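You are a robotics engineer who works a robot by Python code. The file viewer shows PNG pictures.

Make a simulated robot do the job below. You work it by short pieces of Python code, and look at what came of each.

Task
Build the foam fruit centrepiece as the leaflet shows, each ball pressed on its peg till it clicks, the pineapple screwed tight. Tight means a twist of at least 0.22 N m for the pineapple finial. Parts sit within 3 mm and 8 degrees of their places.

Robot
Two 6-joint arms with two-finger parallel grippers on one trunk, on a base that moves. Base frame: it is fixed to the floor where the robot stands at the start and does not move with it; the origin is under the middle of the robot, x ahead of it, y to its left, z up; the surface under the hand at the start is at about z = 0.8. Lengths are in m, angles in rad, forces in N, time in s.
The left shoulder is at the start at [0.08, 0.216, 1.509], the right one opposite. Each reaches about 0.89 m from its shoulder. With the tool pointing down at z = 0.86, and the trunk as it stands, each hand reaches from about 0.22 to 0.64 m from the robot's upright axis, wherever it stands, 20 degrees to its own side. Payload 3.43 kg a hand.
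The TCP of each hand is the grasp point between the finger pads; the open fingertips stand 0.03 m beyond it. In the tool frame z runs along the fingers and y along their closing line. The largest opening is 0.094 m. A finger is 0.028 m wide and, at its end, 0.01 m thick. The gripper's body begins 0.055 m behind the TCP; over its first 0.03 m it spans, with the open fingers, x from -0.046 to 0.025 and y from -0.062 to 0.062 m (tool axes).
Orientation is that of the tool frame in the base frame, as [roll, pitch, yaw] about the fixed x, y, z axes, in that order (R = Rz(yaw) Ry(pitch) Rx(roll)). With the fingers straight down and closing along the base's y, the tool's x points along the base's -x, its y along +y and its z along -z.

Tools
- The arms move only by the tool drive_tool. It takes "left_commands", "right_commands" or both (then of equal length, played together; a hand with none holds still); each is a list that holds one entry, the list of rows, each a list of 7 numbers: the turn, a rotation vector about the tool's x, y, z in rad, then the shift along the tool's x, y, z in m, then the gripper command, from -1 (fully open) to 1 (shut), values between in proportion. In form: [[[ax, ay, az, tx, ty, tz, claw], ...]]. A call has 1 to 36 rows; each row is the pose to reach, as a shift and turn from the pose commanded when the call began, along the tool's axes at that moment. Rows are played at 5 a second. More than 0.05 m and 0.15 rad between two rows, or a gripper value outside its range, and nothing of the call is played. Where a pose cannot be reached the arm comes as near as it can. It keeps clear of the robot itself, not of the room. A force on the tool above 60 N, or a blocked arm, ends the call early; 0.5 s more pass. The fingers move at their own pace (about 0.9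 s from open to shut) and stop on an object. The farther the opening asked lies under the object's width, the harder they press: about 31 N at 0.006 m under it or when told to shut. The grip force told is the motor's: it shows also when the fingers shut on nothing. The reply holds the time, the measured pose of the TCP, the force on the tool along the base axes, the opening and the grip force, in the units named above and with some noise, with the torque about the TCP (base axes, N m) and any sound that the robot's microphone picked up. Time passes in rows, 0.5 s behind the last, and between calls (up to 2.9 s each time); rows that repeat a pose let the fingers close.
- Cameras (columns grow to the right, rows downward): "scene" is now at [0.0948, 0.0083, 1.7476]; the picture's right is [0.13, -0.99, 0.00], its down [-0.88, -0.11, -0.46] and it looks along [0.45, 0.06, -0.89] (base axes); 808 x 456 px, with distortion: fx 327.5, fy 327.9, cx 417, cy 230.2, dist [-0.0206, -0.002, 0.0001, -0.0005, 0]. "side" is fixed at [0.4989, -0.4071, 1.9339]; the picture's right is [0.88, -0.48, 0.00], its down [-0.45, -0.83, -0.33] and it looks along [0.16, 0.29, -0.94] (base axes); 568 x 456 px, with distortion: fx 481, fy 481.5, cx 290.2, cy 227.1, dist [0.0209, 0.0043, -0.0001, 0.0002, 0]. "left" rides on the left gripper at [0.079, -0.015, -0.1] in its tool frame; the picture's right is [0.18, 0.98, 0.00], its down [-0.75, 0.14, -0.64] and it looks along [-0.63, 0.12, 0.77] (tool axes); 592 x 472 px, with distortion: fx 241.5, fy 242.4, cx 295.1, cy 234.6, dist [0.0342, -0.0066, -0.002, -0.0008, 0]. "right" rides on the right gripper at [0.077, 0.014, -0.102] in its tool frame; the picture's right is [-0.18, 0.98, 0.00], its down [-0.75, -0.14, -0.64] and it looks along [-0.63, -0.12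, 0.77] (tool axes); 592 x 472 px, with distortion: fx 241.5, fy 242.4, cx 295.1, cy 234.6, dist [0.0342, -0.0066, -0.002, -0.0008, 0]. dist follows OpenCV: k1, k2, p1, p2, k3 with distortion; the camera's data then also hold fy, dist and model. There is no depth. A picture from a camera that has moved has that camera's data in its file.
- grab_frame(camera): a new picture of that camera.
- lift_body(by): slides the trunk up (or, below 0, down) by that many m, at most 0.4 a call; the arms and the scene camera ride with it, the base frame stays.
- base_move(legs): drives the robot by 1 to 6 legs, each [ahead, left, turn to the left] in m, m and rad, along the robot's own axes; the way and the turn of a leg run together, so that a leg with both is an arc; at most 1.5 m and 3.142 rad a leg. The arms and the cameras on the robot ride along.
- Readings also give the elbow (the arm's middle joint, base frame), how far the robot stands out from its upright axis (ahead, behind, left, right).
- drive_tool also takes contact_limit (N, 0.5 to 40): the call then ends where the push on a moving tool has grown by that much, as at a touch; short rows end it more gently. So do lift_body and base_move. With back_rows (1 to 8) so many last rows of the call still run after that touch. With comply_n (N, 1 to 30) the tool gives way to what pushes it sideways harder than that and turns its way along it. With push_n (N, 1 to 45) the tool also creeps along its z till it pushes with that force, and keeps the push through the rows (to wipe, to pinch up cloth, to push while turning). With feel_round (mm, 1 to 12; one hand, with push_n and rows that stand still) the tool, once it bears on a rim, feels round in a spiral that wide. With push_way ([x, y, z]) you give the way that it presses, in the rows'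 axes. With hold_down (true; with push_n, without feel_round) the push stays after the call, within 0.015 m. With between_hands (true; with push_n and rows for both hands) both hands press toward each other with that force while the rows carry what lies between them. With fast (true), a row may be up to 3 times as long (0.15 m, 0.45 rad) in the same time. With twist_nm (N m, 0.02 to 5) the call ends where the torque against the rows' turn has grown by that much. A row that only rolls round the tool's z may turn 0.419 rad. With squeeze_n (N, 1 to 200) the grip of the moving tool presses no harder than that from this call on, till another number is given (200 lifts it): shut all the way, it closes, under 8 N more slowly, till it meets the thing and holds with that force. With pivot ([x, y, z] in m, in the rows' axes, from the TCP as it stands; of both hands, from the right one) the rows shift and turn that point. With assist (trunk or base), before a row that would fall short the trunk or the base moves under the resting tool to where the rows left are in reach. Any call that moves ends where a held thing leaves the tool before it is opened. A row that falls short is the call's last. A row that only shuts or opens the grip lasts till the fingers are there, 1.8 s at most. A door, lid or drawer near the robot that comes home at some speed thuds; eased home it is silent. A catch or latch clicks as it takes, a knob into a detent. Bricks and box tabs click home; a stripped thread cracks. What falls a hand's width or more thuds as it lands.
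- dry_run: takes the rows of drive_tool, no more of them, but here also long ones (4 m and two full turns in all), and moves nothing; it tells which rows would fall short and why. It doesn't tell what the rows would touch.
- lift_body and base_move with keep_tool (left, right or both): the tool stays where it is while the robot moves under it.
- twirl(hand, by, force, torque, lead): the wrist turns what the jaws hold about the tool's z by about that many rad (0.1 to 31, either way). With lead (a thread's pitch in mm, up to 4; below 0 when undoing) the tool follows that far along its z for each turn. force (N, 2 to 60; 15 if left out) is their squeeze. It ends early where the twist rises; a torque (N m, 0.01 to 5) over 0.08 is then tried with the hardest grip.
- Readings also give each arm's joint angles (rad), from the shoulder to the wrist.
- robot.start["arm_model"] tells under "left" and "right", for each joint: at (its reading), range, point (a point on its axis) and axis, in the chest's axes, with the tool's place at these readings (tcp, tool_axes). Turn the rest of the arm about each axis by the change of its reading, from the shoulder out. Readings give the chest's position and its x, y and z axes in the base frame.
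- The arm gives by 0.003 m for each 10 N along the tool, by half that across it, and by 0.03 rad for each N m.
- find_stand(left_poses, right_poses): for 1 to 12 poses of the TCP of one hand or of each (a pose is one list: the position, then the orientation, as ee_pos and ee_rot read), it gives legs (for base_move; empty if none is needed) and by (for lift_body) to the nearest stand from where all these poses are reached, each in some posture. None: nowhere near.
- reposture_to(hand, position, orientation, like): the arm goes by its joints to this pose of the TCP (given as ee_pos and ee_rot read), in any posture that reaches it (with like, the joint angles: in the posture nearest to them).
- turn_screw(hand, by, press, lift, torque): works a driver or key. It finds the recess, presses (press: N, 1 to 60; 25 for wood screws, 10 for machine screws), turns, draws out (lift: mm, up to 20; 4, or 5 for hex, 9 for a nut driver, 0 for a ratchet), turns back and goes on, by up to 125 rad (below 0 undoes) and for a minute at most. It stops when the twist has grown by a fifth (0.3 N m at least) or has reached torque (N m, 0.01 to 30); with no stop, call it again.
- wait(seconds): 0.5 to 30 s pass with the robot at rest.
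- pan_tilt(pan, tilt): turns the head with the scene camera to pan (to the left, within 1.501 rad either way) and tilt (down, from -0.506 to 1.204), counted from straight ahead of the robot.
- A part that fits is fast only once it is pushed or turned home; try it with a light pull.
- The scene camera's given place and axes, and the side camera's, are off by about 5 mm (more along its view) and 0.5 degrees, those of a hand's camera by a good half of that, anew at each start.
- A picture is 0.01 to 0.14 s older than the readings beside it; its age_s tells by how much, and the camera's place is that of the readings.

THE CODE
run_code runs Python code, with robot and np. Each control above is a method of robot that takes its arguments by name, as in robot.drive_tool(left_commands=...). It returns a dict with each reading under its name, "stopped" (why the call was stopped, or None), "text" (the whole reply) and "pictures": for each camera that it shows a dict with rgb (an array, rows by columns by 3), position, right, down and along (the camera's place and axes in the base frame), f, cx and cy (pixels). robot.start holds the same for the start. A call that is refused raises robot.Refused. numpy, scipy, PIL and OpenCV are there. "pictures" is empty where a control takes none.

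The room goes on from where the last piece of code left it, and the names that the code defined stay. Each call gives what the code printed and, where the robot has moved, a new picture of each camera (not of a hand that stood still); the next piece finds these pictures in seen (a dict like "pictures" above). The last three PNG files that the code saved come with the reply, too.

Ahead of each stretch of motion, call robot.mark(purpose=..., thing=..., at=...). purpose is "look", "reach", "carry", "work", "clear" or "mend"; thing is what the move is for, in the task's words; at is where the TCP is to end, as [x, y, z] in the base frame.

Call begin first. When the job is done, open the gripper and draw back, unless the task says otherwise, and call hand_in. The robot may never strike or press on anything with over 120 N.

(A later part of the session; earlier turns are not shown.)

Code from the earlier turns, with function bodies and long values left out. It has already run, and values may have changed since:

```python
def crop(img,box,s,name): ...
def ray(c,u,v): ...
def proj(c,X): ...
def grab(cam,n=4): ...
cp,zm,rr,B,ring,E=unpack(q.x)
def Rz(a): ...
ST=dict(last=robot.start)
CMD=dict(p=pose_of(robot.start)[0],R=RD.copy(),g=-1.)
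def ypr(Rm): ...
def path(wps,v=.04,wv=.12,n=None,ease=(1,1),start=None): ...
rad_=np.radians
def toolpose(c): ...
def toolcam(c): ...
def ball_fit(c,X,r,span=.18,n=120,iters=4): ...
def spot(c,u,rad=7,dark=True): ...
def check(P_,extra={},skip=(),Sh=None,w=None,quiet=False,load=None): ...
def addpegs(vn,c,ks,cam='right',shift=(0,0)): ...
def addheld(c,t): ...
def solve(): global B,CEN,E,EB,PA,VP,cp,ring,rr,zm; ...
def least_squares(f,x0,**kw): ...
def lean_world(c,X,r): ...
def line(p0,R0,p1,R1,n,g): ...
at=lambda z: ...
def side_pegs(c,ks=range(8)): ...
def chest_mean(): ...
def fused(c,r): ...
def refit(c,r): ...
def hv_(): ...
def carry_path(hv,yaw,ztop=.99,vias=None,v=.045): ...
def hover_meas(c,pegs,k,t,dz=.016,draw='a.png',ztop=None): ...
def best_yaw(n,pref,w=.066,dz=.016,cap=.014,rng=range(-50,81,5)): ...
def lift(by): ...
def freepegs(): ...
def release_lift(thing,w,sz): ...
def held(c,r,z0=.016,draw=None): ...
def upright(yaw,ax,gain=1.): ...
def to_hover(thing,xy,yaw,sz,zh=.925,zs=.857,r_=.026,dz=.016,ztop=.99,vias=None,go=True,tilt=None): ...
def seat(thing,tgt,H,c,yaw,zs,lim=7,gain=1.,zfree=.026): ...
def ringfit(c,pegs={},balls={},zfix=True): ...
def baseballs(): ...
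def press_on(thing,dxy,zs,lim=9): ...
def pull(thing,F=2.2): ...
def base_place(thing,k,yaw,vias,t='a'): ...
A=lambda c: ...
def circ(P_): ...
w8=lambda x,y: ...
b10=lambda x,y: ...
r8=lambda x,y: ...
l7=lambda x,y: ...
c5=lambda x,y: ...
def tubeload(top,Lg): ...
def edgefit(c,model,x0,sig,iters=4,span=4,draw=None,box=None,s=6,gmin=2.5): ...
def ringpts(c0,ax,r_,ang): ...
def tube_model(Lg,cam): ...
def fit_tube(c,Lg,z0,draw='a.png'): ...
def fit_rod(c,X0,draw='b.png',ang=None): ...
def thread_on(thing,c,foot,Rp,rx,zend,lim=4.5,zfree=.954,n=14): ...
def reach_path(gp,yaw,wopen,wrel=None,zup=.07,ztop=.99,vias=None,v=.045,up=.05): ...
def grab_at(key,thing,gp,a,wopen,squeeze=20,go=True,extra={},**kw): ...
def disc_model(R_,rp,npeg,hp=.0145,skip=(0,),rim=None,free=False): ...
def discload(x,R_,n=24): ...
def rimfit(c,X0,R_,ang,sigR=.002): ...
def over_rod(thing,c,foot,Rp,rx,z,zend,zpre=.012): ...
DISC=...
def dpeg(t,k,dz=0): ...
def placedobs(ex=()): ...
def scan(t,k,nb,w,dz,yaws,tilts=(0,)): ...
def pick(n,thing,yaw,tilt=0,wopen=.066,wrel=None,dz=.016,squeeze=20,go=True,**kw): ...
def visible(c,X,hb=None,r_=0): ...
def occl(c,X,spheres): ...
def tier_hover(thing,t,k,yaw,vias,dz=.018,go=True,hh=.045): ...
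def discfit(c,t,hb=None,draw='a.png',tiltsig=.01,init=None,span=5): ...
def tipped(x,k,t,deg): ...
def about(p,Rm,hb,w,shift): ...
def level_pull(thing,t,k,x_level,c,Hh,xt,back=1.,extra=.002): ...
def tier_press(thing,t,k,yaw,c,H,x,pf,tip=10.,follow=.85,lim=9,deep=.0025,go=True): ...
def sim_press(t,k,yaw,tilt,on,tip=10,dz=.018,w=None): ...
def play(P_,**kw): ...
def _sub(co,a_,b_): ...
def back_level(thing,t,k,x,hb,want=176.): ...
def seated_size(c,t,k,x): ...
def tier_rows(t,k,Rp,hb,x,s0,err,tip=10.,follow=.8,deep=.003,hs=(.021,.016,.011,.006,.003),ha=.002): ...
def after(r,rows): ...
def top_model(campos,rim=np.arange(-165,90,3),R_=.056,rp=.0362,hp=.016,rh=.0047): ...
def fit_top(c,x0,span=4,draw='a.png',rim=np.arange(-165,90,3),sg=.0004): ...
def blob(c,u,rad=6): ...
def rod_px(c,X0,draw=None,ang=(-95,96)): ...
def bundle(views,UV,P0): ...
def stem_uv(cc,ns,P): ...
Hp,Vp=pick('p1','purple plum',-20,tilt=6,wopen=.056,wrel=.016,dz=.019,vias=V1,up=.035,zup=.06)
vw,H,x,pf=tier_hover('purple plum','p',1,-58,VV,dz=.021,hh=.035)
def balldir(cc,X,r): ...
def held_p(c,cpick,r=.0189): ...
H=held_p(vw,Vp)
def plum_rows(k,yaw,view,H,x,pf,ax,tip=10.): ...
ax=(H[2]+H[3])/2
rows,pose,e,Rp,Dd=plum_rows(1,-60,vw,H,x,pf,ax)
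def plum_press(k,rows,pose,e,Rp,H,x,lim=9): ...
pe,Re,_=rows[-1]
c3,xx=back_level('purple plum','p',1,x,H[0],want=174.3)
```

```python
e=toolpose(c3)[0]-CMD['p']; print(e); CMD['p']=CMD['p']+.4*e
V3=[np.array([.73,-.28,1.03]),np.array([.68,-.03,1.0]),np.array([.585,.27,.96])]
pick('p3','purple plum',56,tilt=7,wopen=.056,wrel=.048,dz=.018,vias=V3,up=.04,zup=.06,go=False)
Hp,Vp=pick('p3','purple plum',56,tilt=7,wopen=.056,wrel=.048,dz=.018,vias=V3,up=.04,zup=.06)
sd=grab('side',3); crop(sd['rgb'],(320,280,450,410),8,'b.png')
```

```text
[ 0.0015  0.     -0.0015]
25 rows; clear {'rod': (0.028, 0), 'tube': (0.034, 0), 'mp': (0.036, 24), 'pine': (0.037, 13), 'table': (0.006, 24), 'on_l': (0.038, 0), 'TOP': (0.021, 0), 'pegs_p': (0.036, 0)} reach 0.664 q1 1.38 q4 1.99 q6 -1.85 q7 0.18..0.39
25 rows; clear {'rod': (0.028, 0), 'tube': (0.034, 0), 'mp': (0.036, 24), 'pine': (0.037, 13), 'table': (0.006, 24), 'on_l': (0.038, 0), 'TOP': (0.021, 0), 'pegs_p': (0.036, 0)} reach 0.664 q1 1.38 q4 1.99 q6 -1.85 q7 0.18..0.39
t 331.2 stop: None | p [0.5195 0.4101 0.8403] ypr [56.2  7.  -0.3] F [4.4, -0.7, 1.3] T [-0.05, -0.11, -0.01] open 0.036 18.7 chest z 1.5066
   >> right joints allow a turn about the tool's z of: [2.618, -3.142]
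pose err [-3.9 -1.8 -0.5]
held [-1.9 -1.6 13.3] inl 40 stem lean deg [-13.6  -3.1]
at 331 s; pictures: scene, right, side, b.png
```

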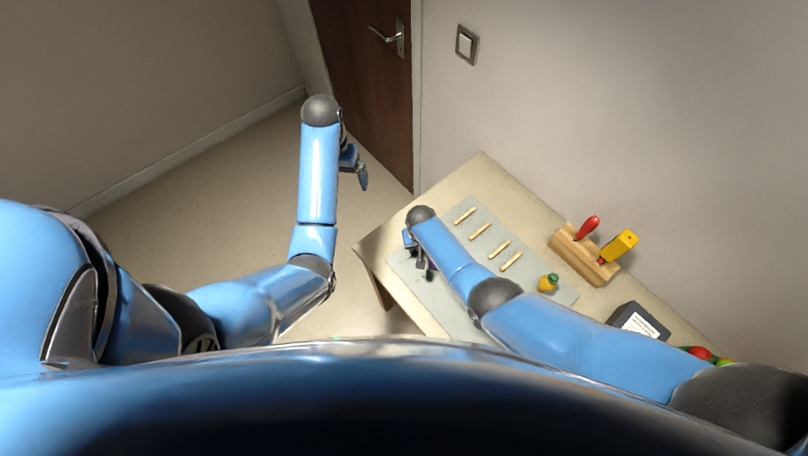

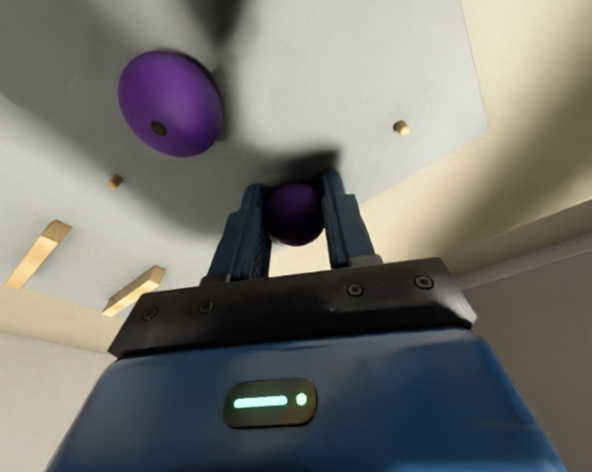

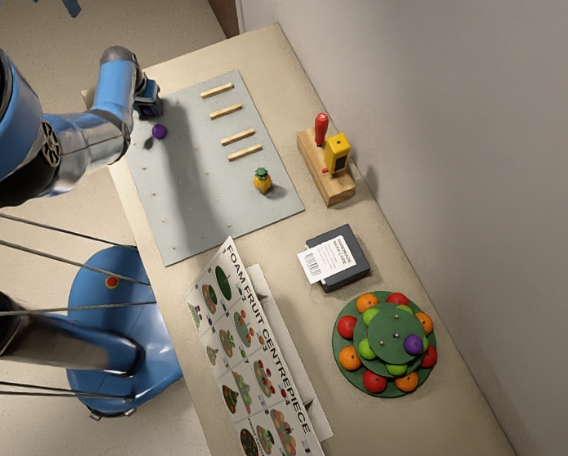

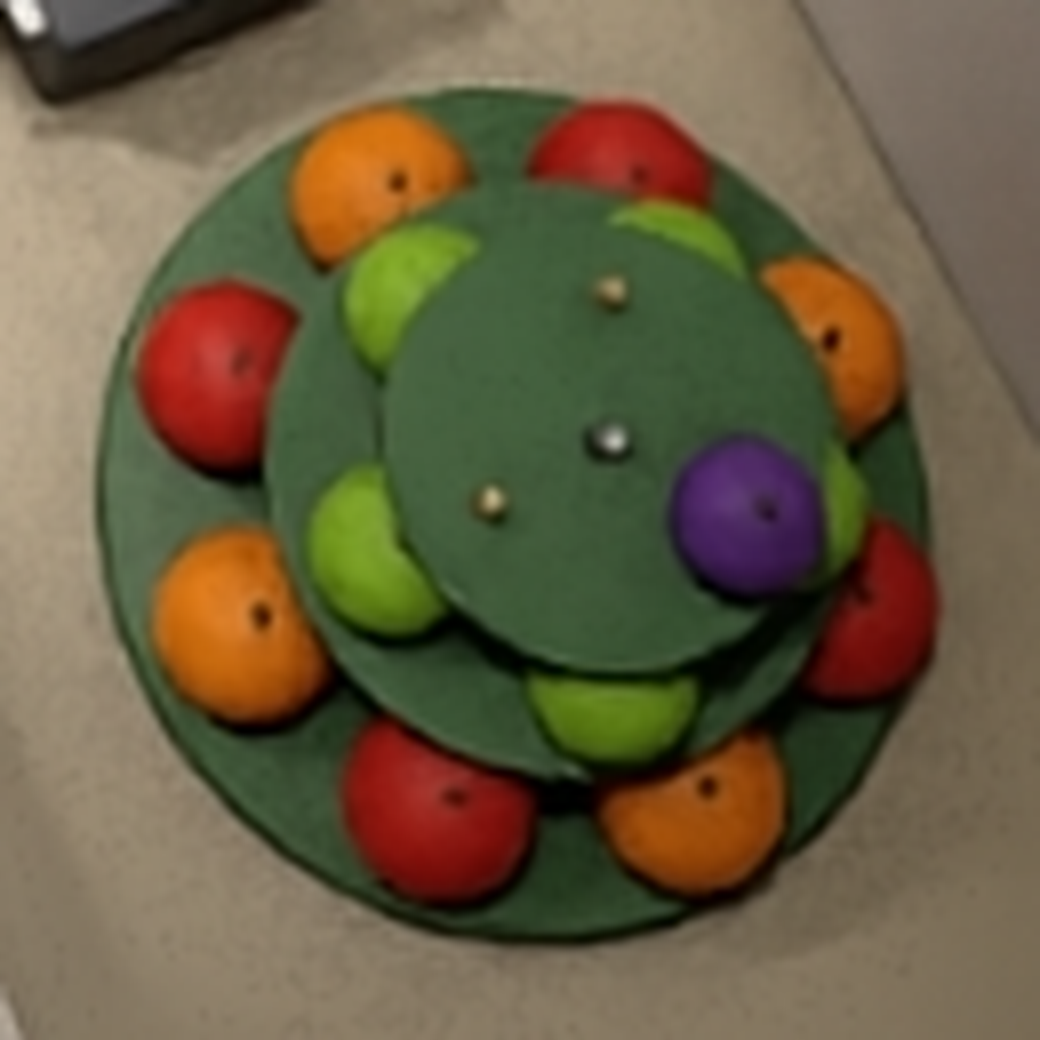

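```python
CMD['p']=CMD['p']+.5*(toolpose(Vp)[0]-CMD['p'])
VV=[np.array([.585,.28,.965]),np.array([.69,-.03,1.01]),np.array([.748,-.29,1.035])]
tier_hover('purple plum','p',2,50,VV,dz=.018,go=False,hh=.035)
vw,H,x,pf=tier_hover('purple plum','p',2,50,VV,dz=.018,hh=.035)
held(vw,.0189,.017,draw='b.png'); H=held_p(vw,Vp)
```

```text
23 rows; clear {'mp': (0.036, 0), 'pine': (0.044, 9), 'table': (0.019, 0), 'on_p': (0.035, 22), 'pegs_p': (0.042, 21), 'L_mp': (0.041, 0), 'L_pine': (0.042, 10), 'L_on_p': (0.044, 22), 'L_pegs_p': (0.033, 22)} reach 0.654 q1 1.35 q4 1.99 q6 -1.91 q7 -1.55..0.28
5 rows; clear {'rod': (0.025, 4), 'on_l': (0.018, 4), 'TOP': (0.002, 4), 'on_p': (0.017, 4), 'pegs_p': (0.041, 4)} reach 0.615 q1 1.35 q4 1.29 q6 -1.77 q7 -1.57..-1.55
23 rows; clear {'mp': (0.036, 0), 'pine': (0.044, 9), 'table': (0.019, 0), 'on_p': (0.035, 22), 'pegs_p': (0.042, 21), 'L_mp': (0.041, 0), 'L_pine': (0.042, 10), 'L_on_p': (0.044, 22), 'L_pegs_p': (0.033, 22)} reach 0.654 q1 1.35 q4 1.99 q6 -1.91 q7 -1.55..0.28
5 rows; clear {'rod': (0.025, 4), 'on_l': (0.018, 4), 'TOP': (0.002, 4), 'on_p': (0.017, 4), 'pegs_p': (0.041, 4)} reach 0.615 q1 1.35 q4 1.29 q6 -1.77 q7 -1.57..-1.55
Traceback (most recent call last):
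  File "code119", line 4, in <module>
    vw,H,x,pf=tier_hover('purple plum','p',2,50,VV,dz=.018,hh=.035)
              ~~~~~~~~~~^^^^^^^^^^^^^^^^^^^^^^^^^^^^^^^^^^^^^^^^^^^
  File "code67", line 37, in tier_hover
    assert min(v[0] for v in m.values())>=.006 and min(v[0] for v in m2.values())>=.003 and max(Dd,D2)<.678 and qs[:,5].min()>-2.0
           ^^^^^^^^^^^^^^^^^^^^^^^^^^^^^^^^^^^^^^^^^^^^^^^^^^^^^^^^^^^^^^^^^^^^^^^^^^^^^^^^^^^^^^^^^^^^^^^^^^^^^^^^^^^^^^^^^^^^^^^
AssertionError
at 331 s; pictures: none, as the robot has not moved
```

```python
vw,H,x,pf=tier_hover('purple plum','p',2,50,VV,dz=.0195,hh=.035)
held(vw,.0189,.017,draw='b.png'); H=held_p(vw,Vp)
```

```text
23 rows; clear {'mp': (0.036, 0), 'pine': (0.044, 9), 'table': (0.019, 0), 'on_p': (0.036, 22), 'pegs_p': (0.043, 21), 'L_mp': (0.041, 0), 'L_pine': (0.041, 10), 'L_on_p': (0.044, 22), 'L_pegs_p': (0.033, 22)} reach 0.654 q1 1.35 q4 1.99 q6 -1.91 q7 -1.55..0.28
5 rows; clear {'rod': (0.025, 4), 'on_l': (0.02, 4), 'TOP': (0.004, 4), 'on_p': (0.017, 4), 'pegs_p': (0.041, 4)} reach 0.614 q1 1.35 q4 1.30 q6 -1.77 q7 -1.57..-1.55
t 336.3 stop: None | p [ 0.7654 -0.3755  1.0263] ypr [50.3  6.9 -0.1] F [-1.8, -0.4, -0.4] T [-0.04, -0.01, -0.01] open 0.036 18.2 chest z 1.5066
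   >> right joints allow a turn about the tool's z of: [4.538, -1.396]
pose err [ 2.8  0.6 -0.7]
held [9.5 3.4 1.3] inl 34 stem lean deg [-14.9  -0.9]
  edges 130 of 132 inl 101 mad 0.18
  disc [ 0.7446 -0.4023  0.9377] tilt [-0.6  0.2] turn 177.8
  peg [ 0.7642 -0.3712  0.9533] off [ 0.3  2.9 -1. ]
held [8.9 2.7 2.2] inl 29 stem lean deg [-14.9  -1. ]
held [-6.1 -0.2 18.5] inl 85 stem px [295.9 239.5] expected [296.2 237.9] lean [-4.1 -1.3]
at 336 s; pictures: scene, right, side, a.png, b.png
```

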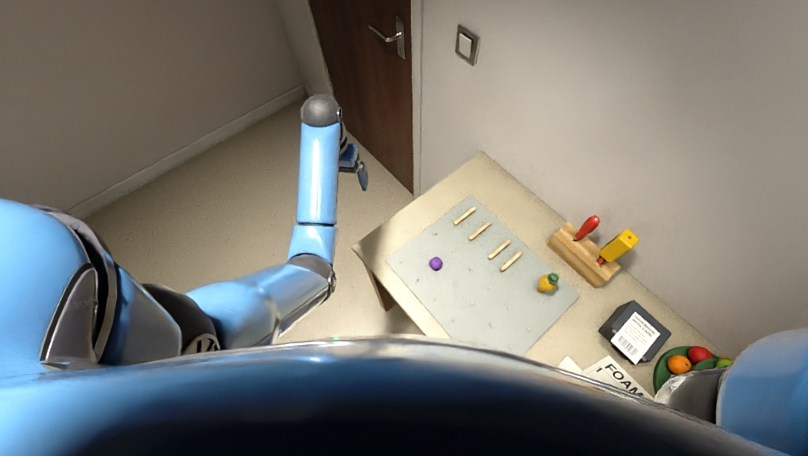

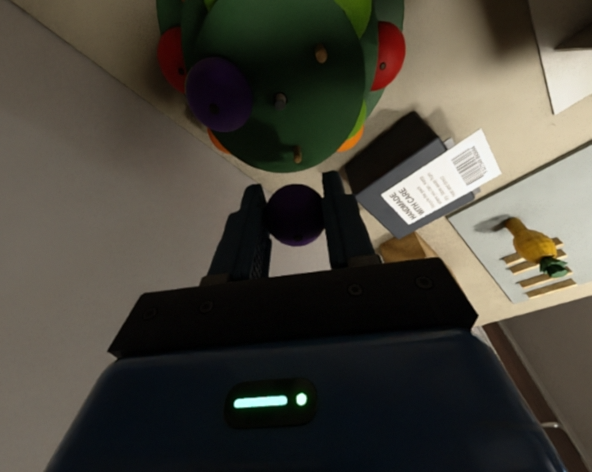

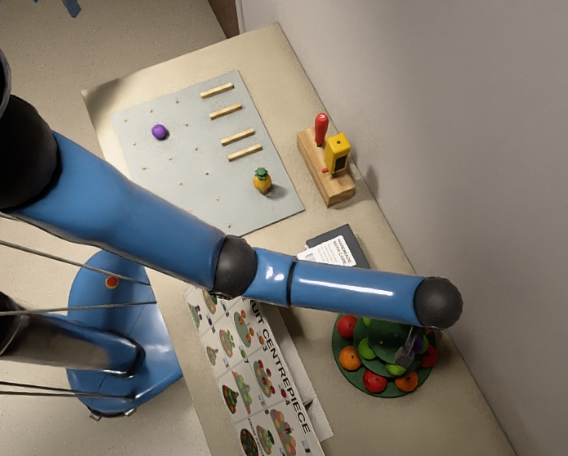

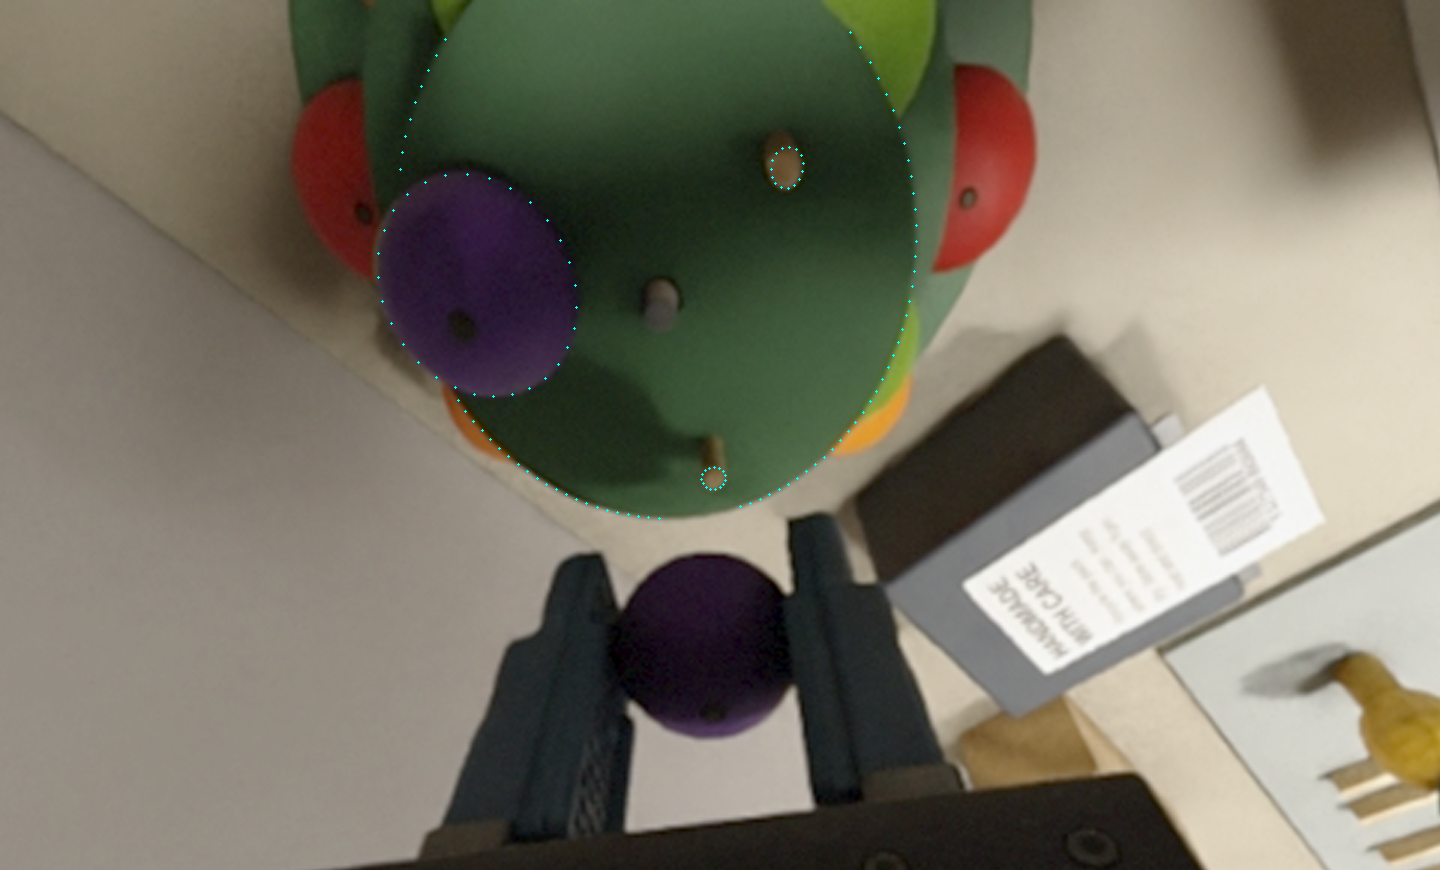

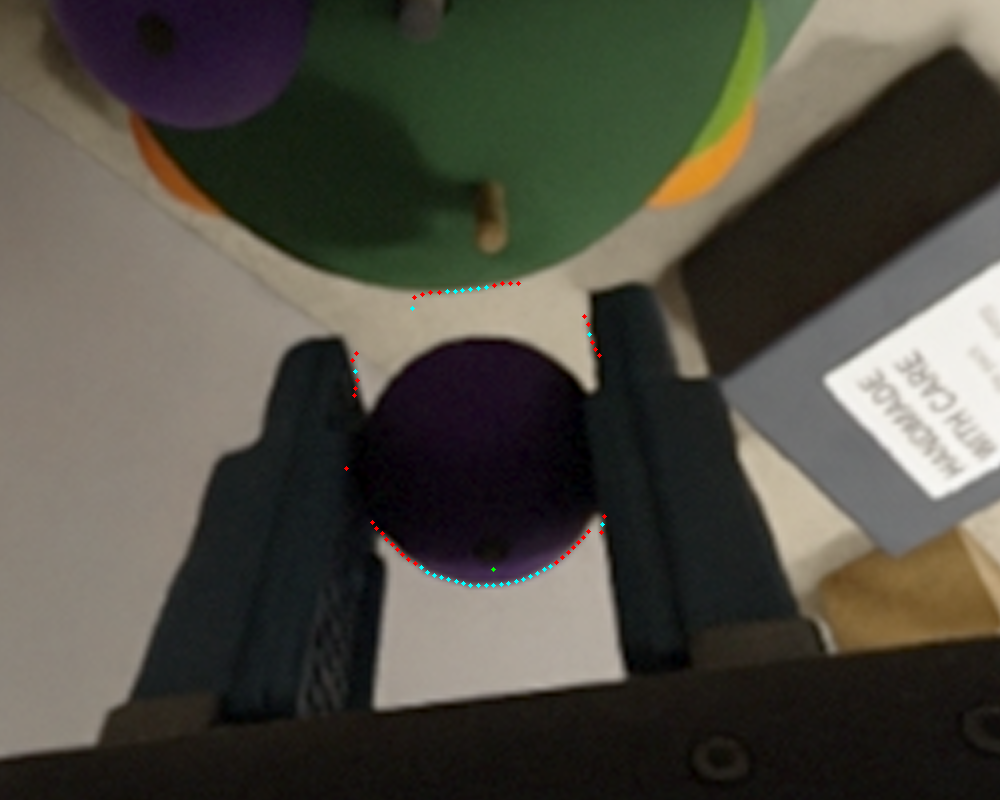

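```python
rows,pose,e,Rp,Dd=plum_rows(2,52,vw,H,x,pf,H[3]); assert Dd<.678
r,c2,xt=plum_press(2,rows,pose,e,Rp,H,x)
```

```text
11 rows; clear {'rod': (0.019, 5), 'on_l': (0.013, 10), 'on_p': (0.016, 4)} reach 0.612 q1 1.36 q4 1.21 q6 -1.68 q7 -1.62..-1.56
[52.0292  7.0707 -0.2382] [52.0721 -0.8898 -1.0333]
t 337.4 stop: None | p [ 0.7591 -0.3755  0.9966] ypr [52.1  6.7 -0.2] F [0.2, 0.7, -0.4] T [0.03, 0.02, 0.02] open 0.036 18.2 chest z 1.5066
   >> right joints allow a turn about the tool's z of: [4.538, -1.396]
t 339.8 stop: None | p [ 0.7604 -0.3728  0.97  ] ypr [52.1 -1.3 -1.2] F [-0.4, -0.3, 5.8] T [-0.09, 0.07, -0.04] open 0.036 17.7 chest z 1.5063
   >> right joints allow a turn about the tool's z of: [4.538, -1.396] | heard: snap
  edges 106 of 106 inl 78 mad 0.27
  disc [ 0.745  -0.4032  0.9382] tilt [-8.7  3. ] turn 179.5
  seat pos [ 0.7644 -0.3693  0.9504] ball [ 0.7644 -0.3694  0.9507] True
at 340 s; pictures: scene, right, side, a.png
```

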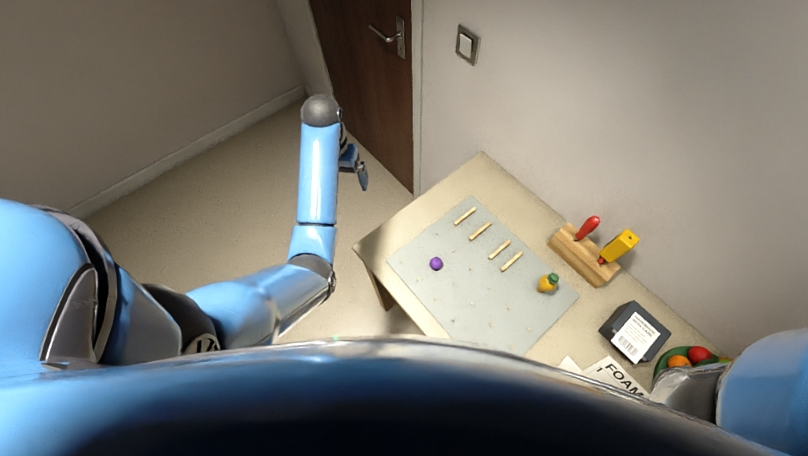

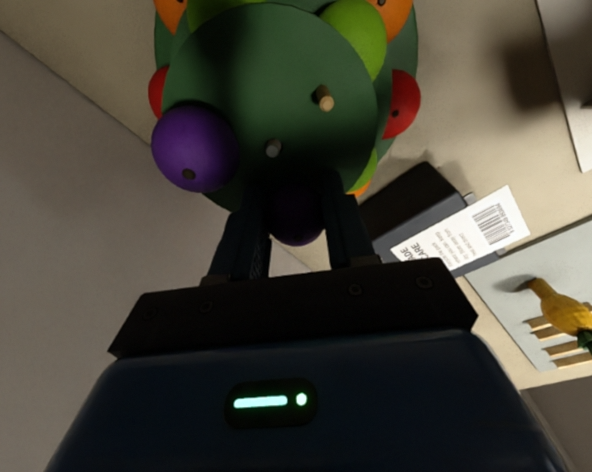

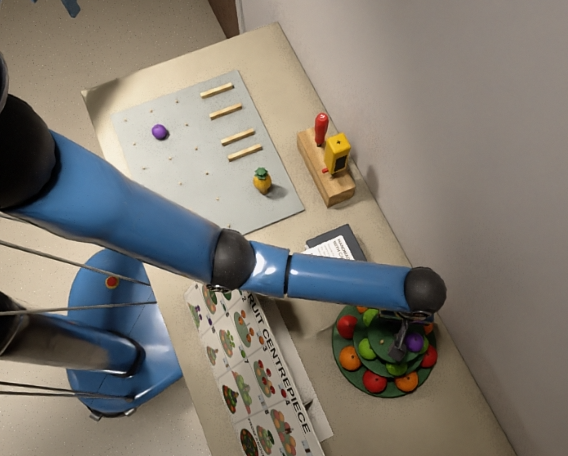

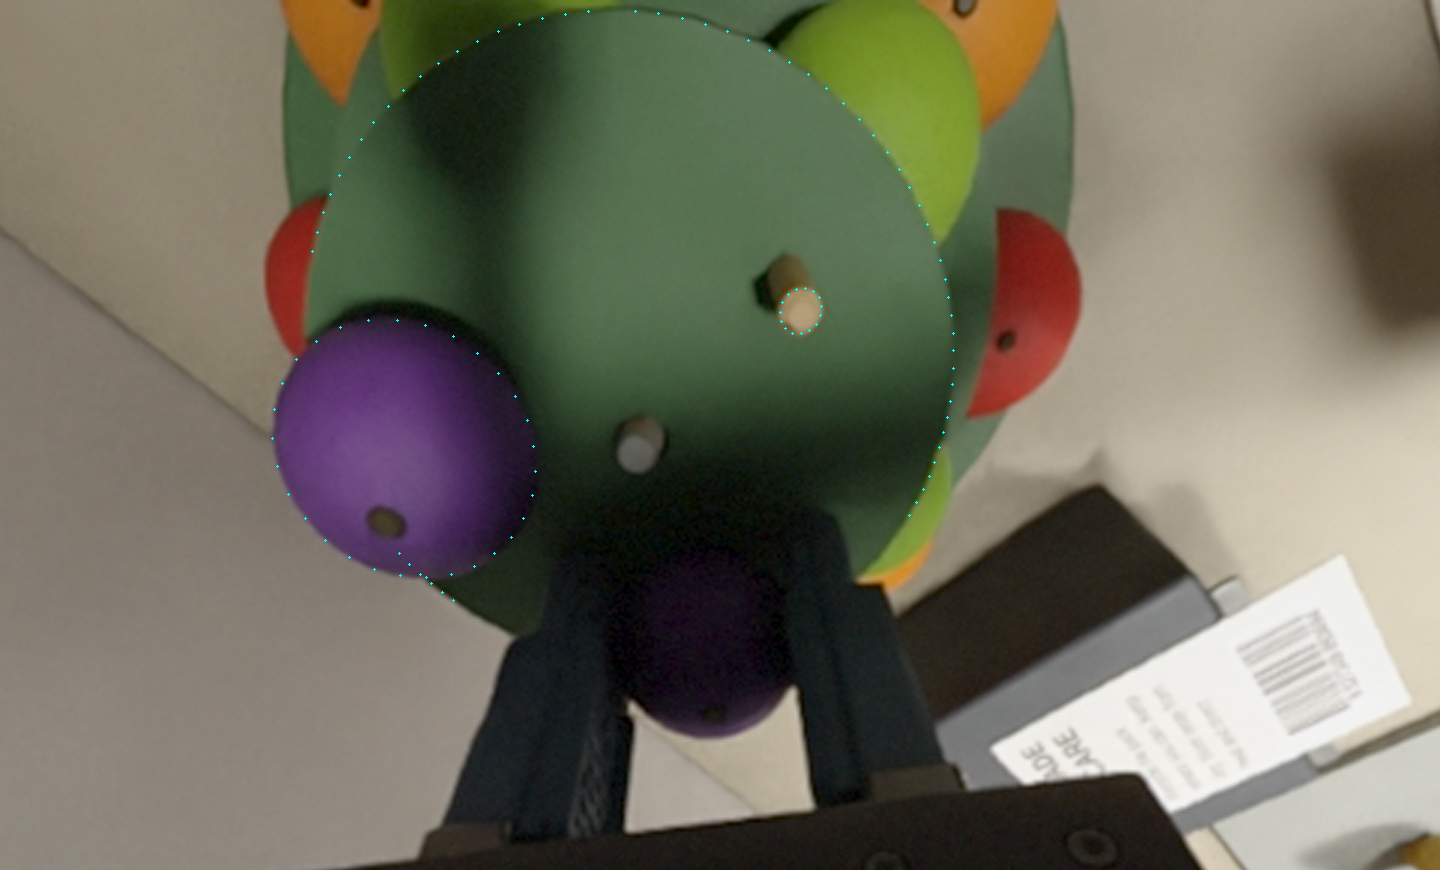

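```python
c3,xx=back_level('purple plum','p',2,x,H[0],want=174.6)
e=toolpose(c3)[0]-CMD['p']; print(e,ST['last']['right_force'])
V2=[np.array([.735,-.26,1.03]),np.array([.68,-.03,1.0]),np.array([.575,.23,.955])]
for y in (0,15,30): pick('p2','purple plum',y,tilt=3,wopen=.056,wrel=.048,dz=.019,vias=V2,up=.04,zup=.06,go=False)
o,d,al,n_,_,_=balldir(Vp,B['p2'],.0187); print(n_,o+d*.0188/np.sin(al),B['p2'])
```

```text
t 340.9 stop: None | p [ 0.7594 -0.377   0.9754] ypr [48.9  7.  -0.3] F [0.0, 0.2, 0.7] T [0.01, -0.04, -0.03] open 0.036 18.7 chest z 1.5074
   >> right joints allow a turn about the tool's z of: [4.538, -1.396] | heard: pop
  edges 101 of 101 inl 69 mad 0.28
  disc [ 0.7449 -0.402   0.9379] tilt [-0.3  0.2] turn 176.6
  seat pos [ 0.7651 -0.3713  0.9565] ball [ 0.765  -0.3712  0.9577] pop True
[0.0002 0.0013 0.0004] [0.0, 0.2, 0.7]
23 rows; clear {'rod': (0.023, 0), 'tube': (0.03, 0), 'pine': (0.035, 12), 'table': (0.008, 22), 'on_l': (0.034, 0), 'TOP': (0.018, 0), 'pegs_p': (0.021, 0)} reach 0.626 q1 1.36 q4 1.99 q6 -1.88 q7 -1.56..1.22
23 rows; clear {'rod': (0.023, 0), 'tube': (0.03, 0), 'pine': (0.035, 12), 'table': (0.008, 22), 'on_l': (0.034, 0), 'TOP': (0.018, 0), 'pegs_p': (0.021, 0)} reach 0.625 q1 1.36 q4 1.99 q6 -1.89 q7 -1.56..0.95
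23 rows; clear {'rod': (0.023, 0), 'tube': (0.03, 0), 'pine': (0.034, 12), 'table': (0.008, 22), 'on_l': (0.034, 0), 'TOP': (0.018, 0), 'pegs_p': (0.021, 0)} reach 0.623 q1 1.36 q4 1.99 q6 -1.89 q7 -1.56..0.68
112 [0.5166 0.3378 0.8235] [0.5167 0.3363 0.8229]
at 341 s; pictures: scene, right, side, a.png
```

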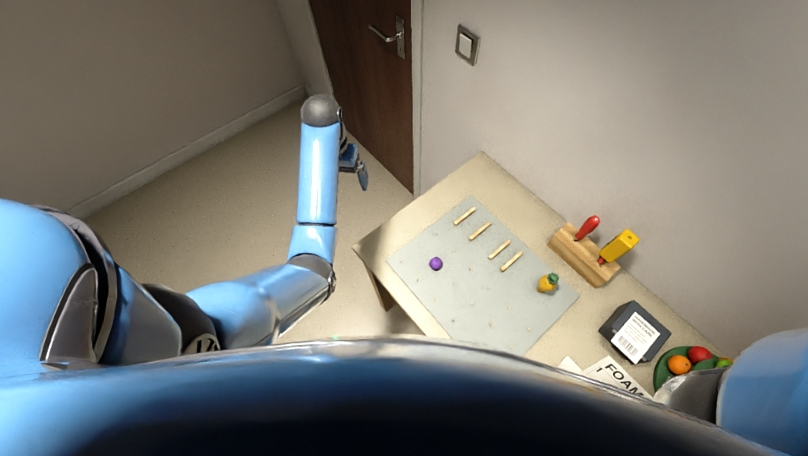

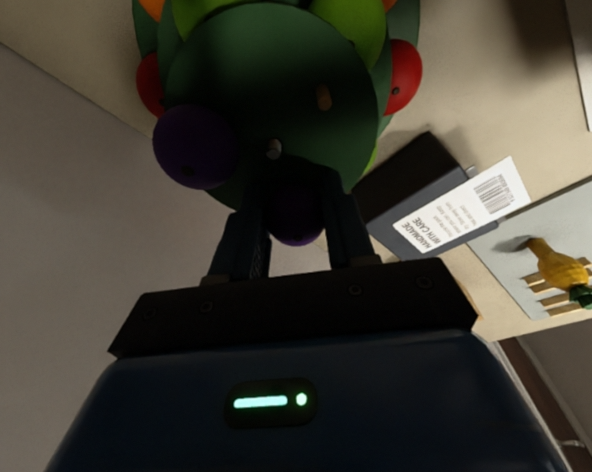

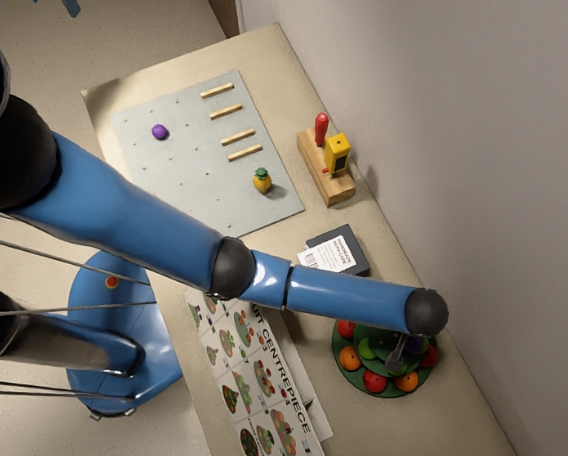

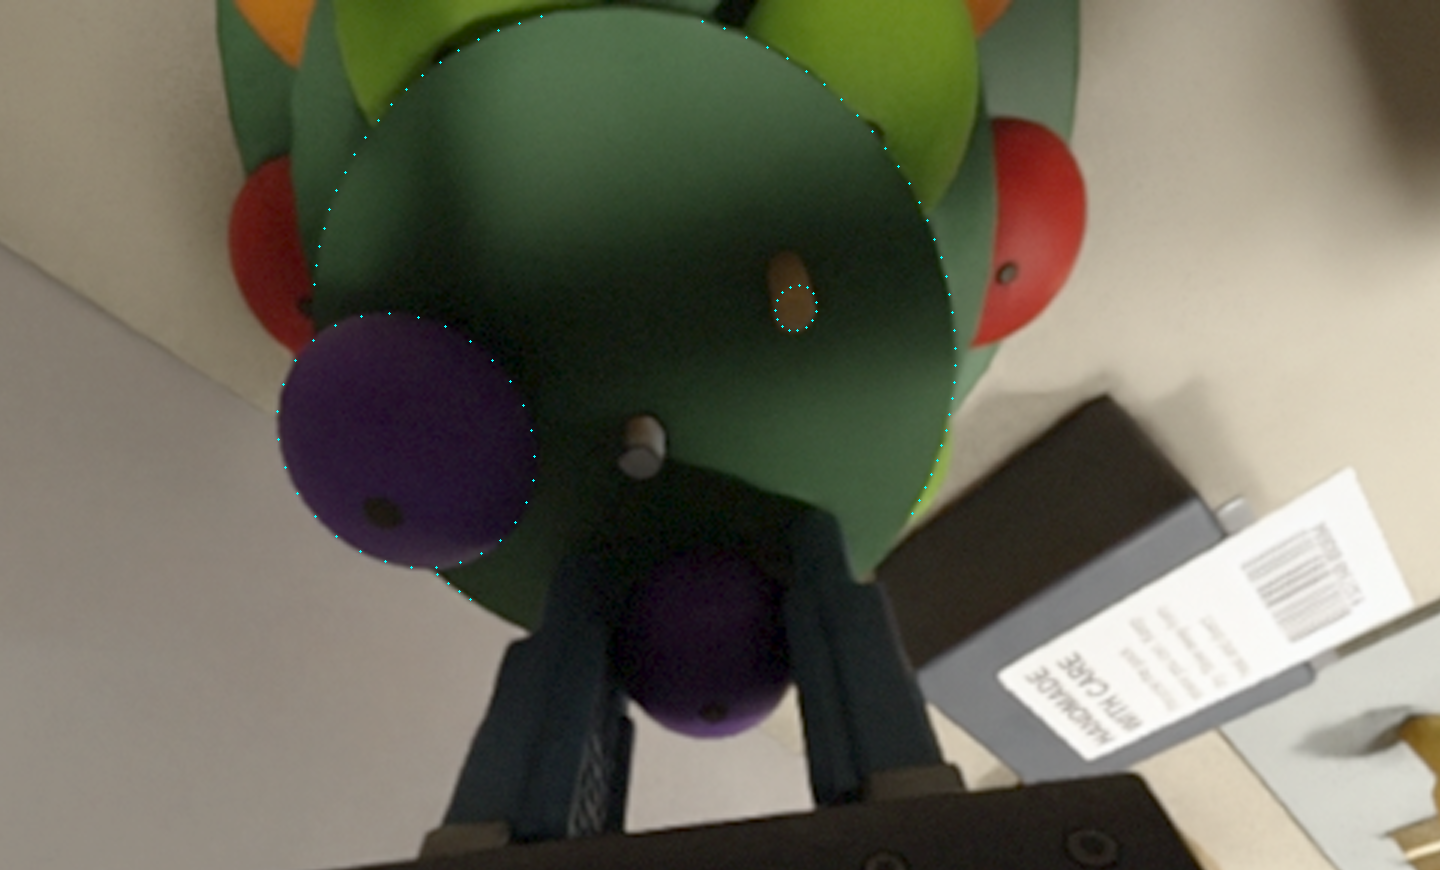

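```python
up=CMD['p']+[0,0,.021]
robot.mark(purpose='mend',thing='purple plum',at=up.tolist())
r=play(path([(up,ypr(CMD['R']),None)],v=.012))
vw2=hv_(); H2=held_p(vw2,Vp); x2,pf2=discfit(vw2,'p',H2[0],init=xx); p_,R_=toolpose(vw2); print('ball',p_+R_@H2[0],'peg',pf2(2,.016))
```

```text
t 342.1 stop: None | p [ 0.7605 -0.3757  0.9953] ypr [49.1  6.9 -0.3] F [-0.5, -0.5, 0.3] T [0.01, 0.01, 0.04] open 0.036 18.3 chest z 1.5074
   >> right joints allow a turn about the tool's z of: [4.538, -1.396]
held [-5.7 -0.2 18.1] inl 66 stem px [295.9 239.5] expected [296.1 237.8] lean [-4.4 -1.2]
  edges 98 of 99 inl 76 mad 0.20
  disc [ 0.7457 -0.4021  0.9382] tilt [-0.   0.3] turn 177.4
ball [ 0.7649 -0.3707  0.9785] peg [ 0.7655 -0.3713  0.9541]
at 342 s; pictures: scene, right, side, a.png
```

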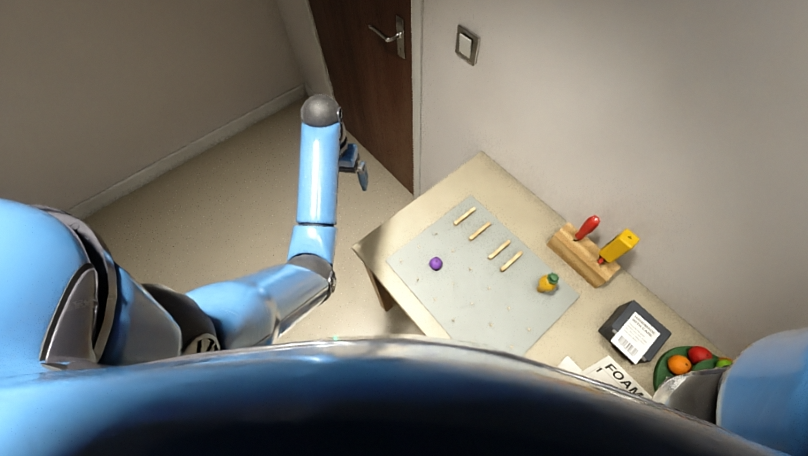

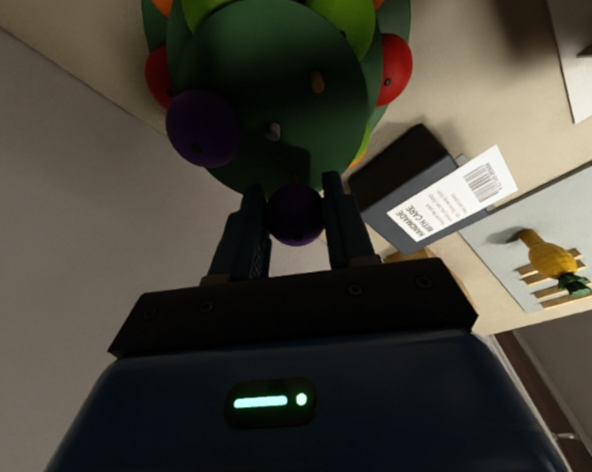

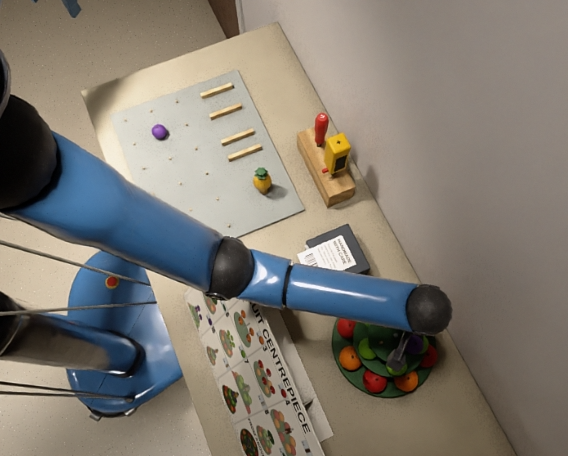

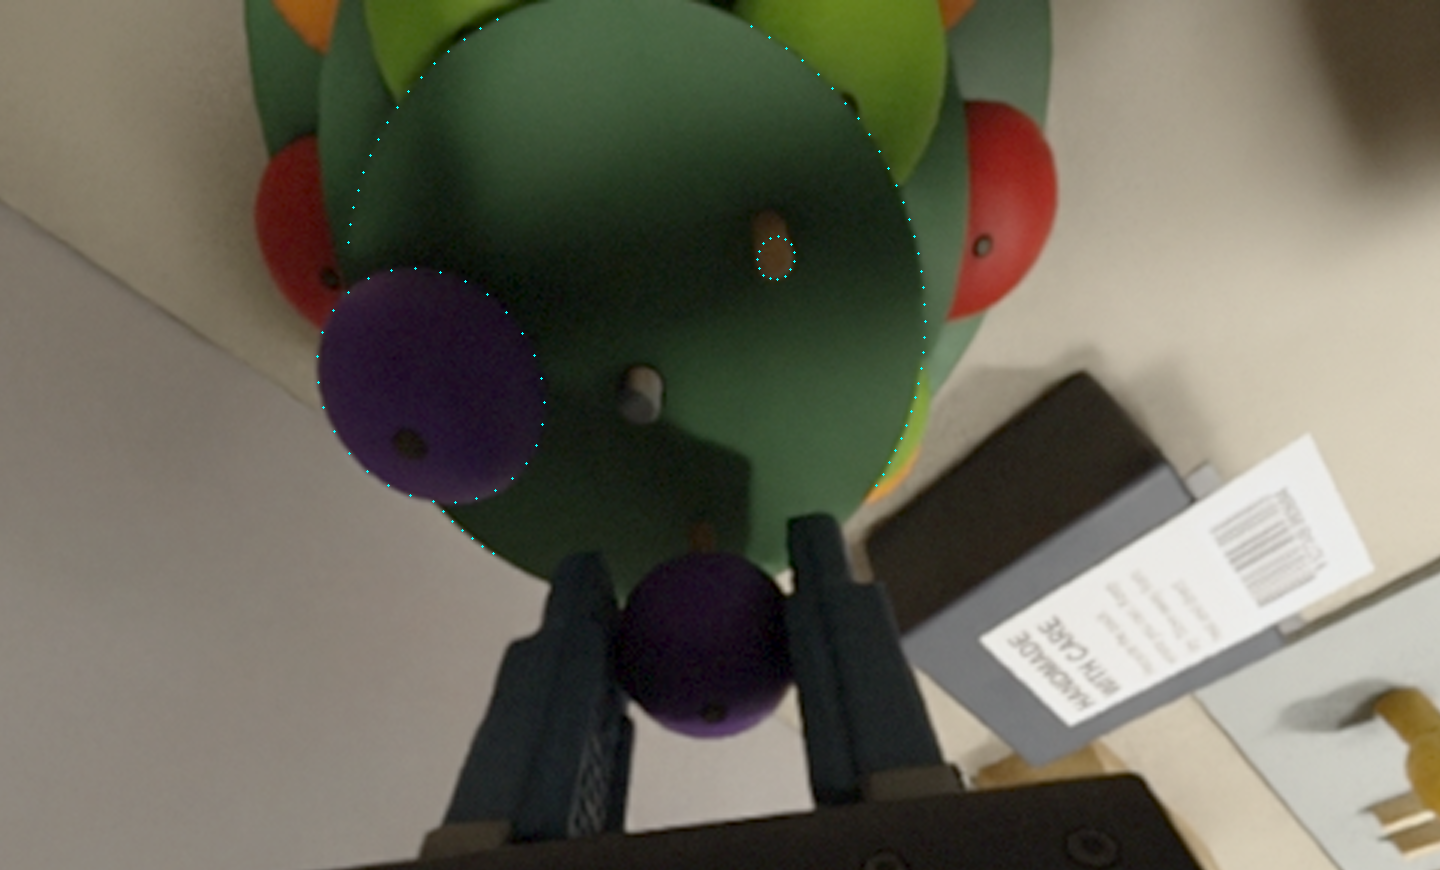

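```python
hb=(H[0]+H2[0])/2; Hm=(hb,hb,H[3],H[3]); k=2
Rp=upright(rad_(51),H[3]); e=toolpose(vw2)[0]-CMD['p']; err=.4*e; err[2]=0
s0=pf2(k,.016)+np.array([0,0,rr['p']-.0006-.016]); rows,pose=tier_rows('p',k,Rp,hb,x2,s0,err,tip=9.5,follow=.9,deep=.0035,hs=(.019,.015,.011,.006,.003))
CMD['p']=CMD['p']+.6*e
robot.mark(purpose='mend',thing='purple plum',at=pose(0,1)[0].tolist())
r=play(rows,contact_limit=9); ST['rows']=rows; c2,pp,RR=after(r,rows)
xt,pft=discfit(c2,'p',hb,tiltsig=.05,init=tipped(x2,k,'p',9),span=6); print('  seat pos',pft(k,rr['p']-.0006),'ball',pp+RR@hb,'snap' in r['text'])
```

```text
t 344.8 stop: None | p [ 0.7623 -0.374   0.9697] ypr [51.4 -1.7 -1.2] F [-0.3, 1.1, 7.4] T [-0.09, 0.14, -0.07] open 0.036 18.2 chest z 1.508
   >> right joints allow a turn about the tool's z of: [4.538, -1.396] | heard: snap
  edges 102 of 108 inl 72 mad 0.25
  disc [ 0.7449 -0.4027  0.9392] tilt [-9.4  4.4] turn 175.3
  seat pos [ 0.7668 -0.3702  0.9506] ball [ 0.7665 -0.3707  0.951 ] True
at 345 s; pictures: scene, right, side, a.png
```

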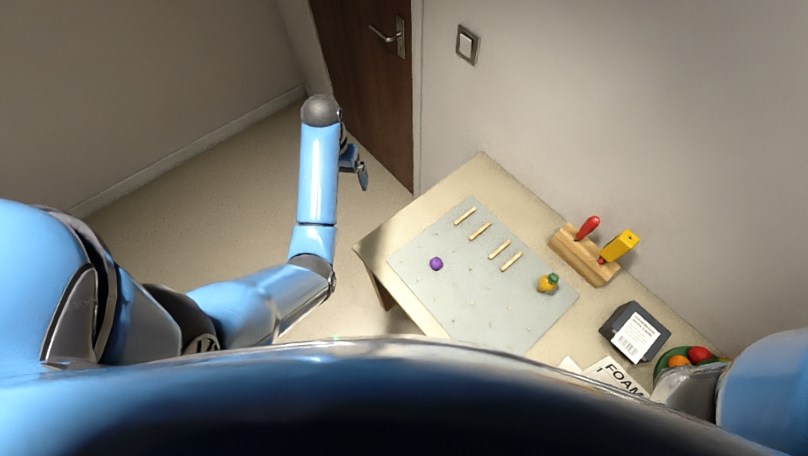

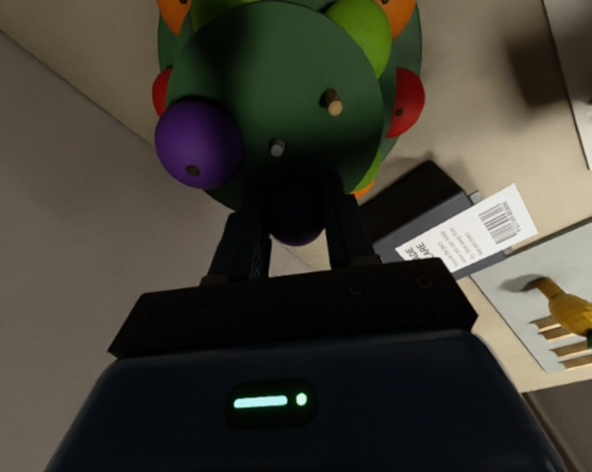

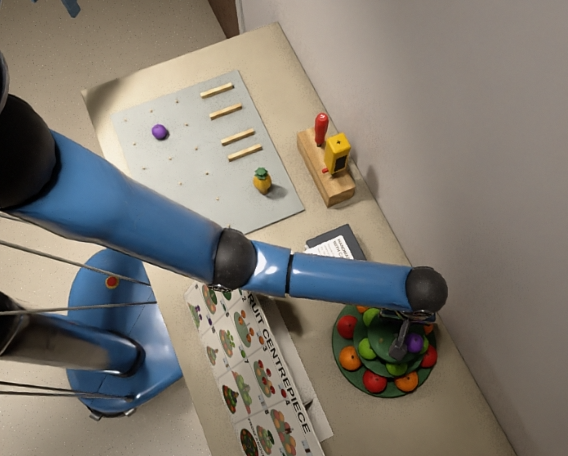

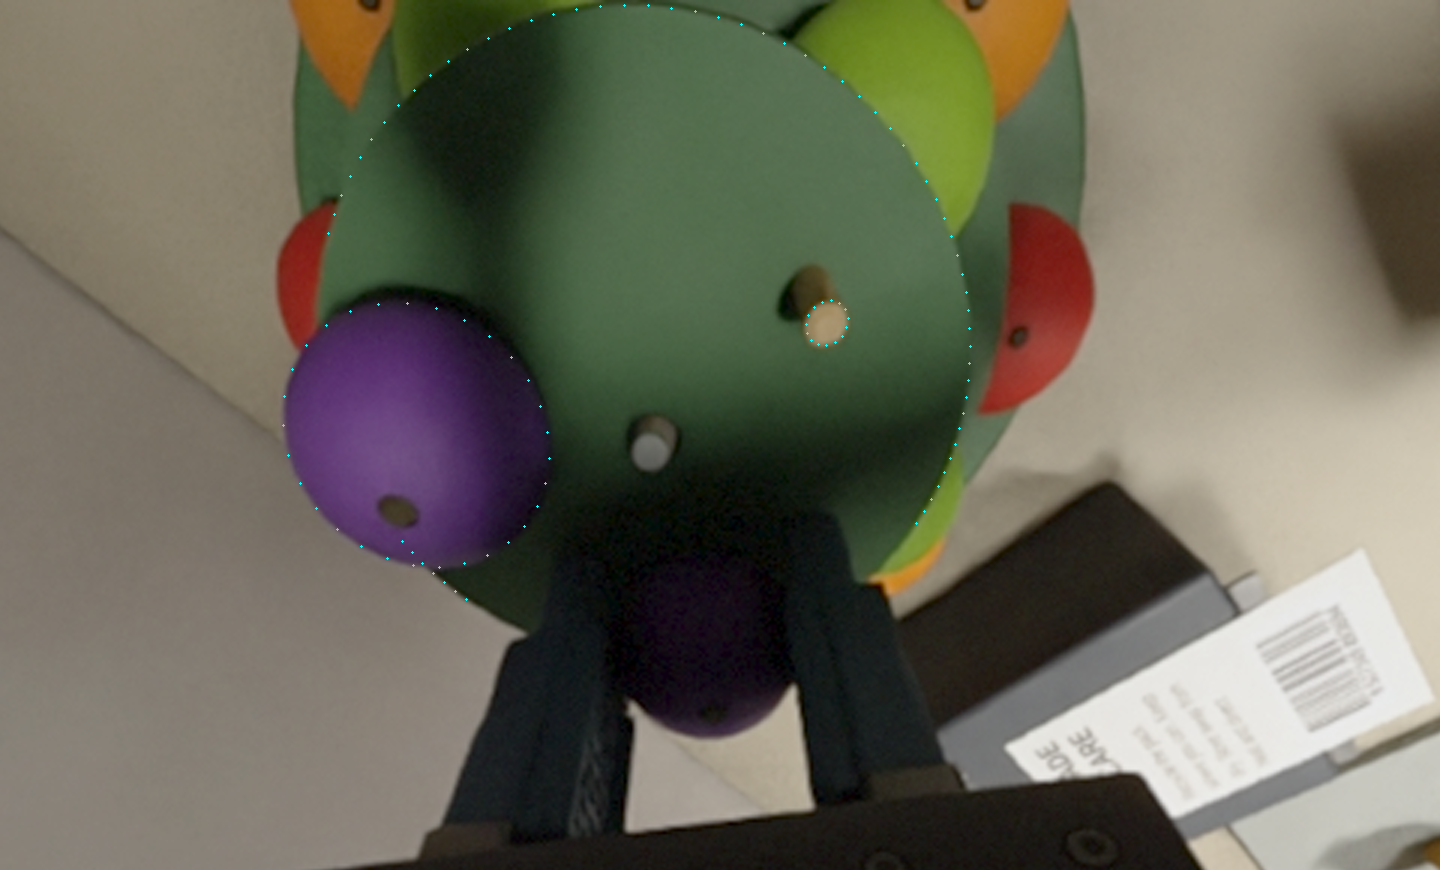

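```python
def arc_back(k,pose,x,hb,turn=0.,h=.0013):
    rws=[pose(-.0015,.95),pose(-.0003,.8),pose(.0002,.6),pose(.0005,.4),pose(.0008,.2),pose(.001,.05),pose(h,0),pose(h,0),pose(h,0)]; c0=np.r_[x[:2],0]; out=[]
    for i,(p_,R_,g_) in enumerate(rws):
        M=Rz(rad_(turn)*np.clip((i-1)/5,0,1)); out.append((c0+M@(p_-c0),M@R_,g_))
    robot.mark(purpose='work',thing='purple plum',at=out[-1][0].tolist()); r=play(out); pop='pop' in r['text']
    c2_=hv_(); xx,pf_=discfit(c2_,'p',hb,tiltsig=.015,init=x+[0,0,.001,0,0,0],span=6); p2,R2=toolpose(c2_); print('  seat pos',pf_(k,rr['p']-.0006),'ball',p2+R2@hb,'pop',pop)
    if not pop: DISC['p']['on'][k]=1; ST['lastpeg']=('p',k); DISC['p']['th']=xx[5]
    return c2_,xx
c3,xx=arc_back(2,pose,x2,hb)
```

```text
t 346.7 stop: None | p [ 0.7593 -0.3792  0.9754] ypr [51.5  6.9 -0.5] F [-0.4, -0.6, -1.0] T [0.02, -0.03, -0.01] open 0.036 18.3 chest z 1.506
   >> right joints allow a turn about the tool's z of: [4.538, -1.396]
  edges 99 of 105 inl 71 mad 0.30
  disc [ 0.7441 -0.4032  0.9391] tilt [-1.5 -1.6] turn 174.9
  seat pos [ 0.7646 -0.3728  0.9572] ball [ 0.7645 -0.3731  0.9574] pop False
at 347 s; pictures: scene, right, side, a.png
```

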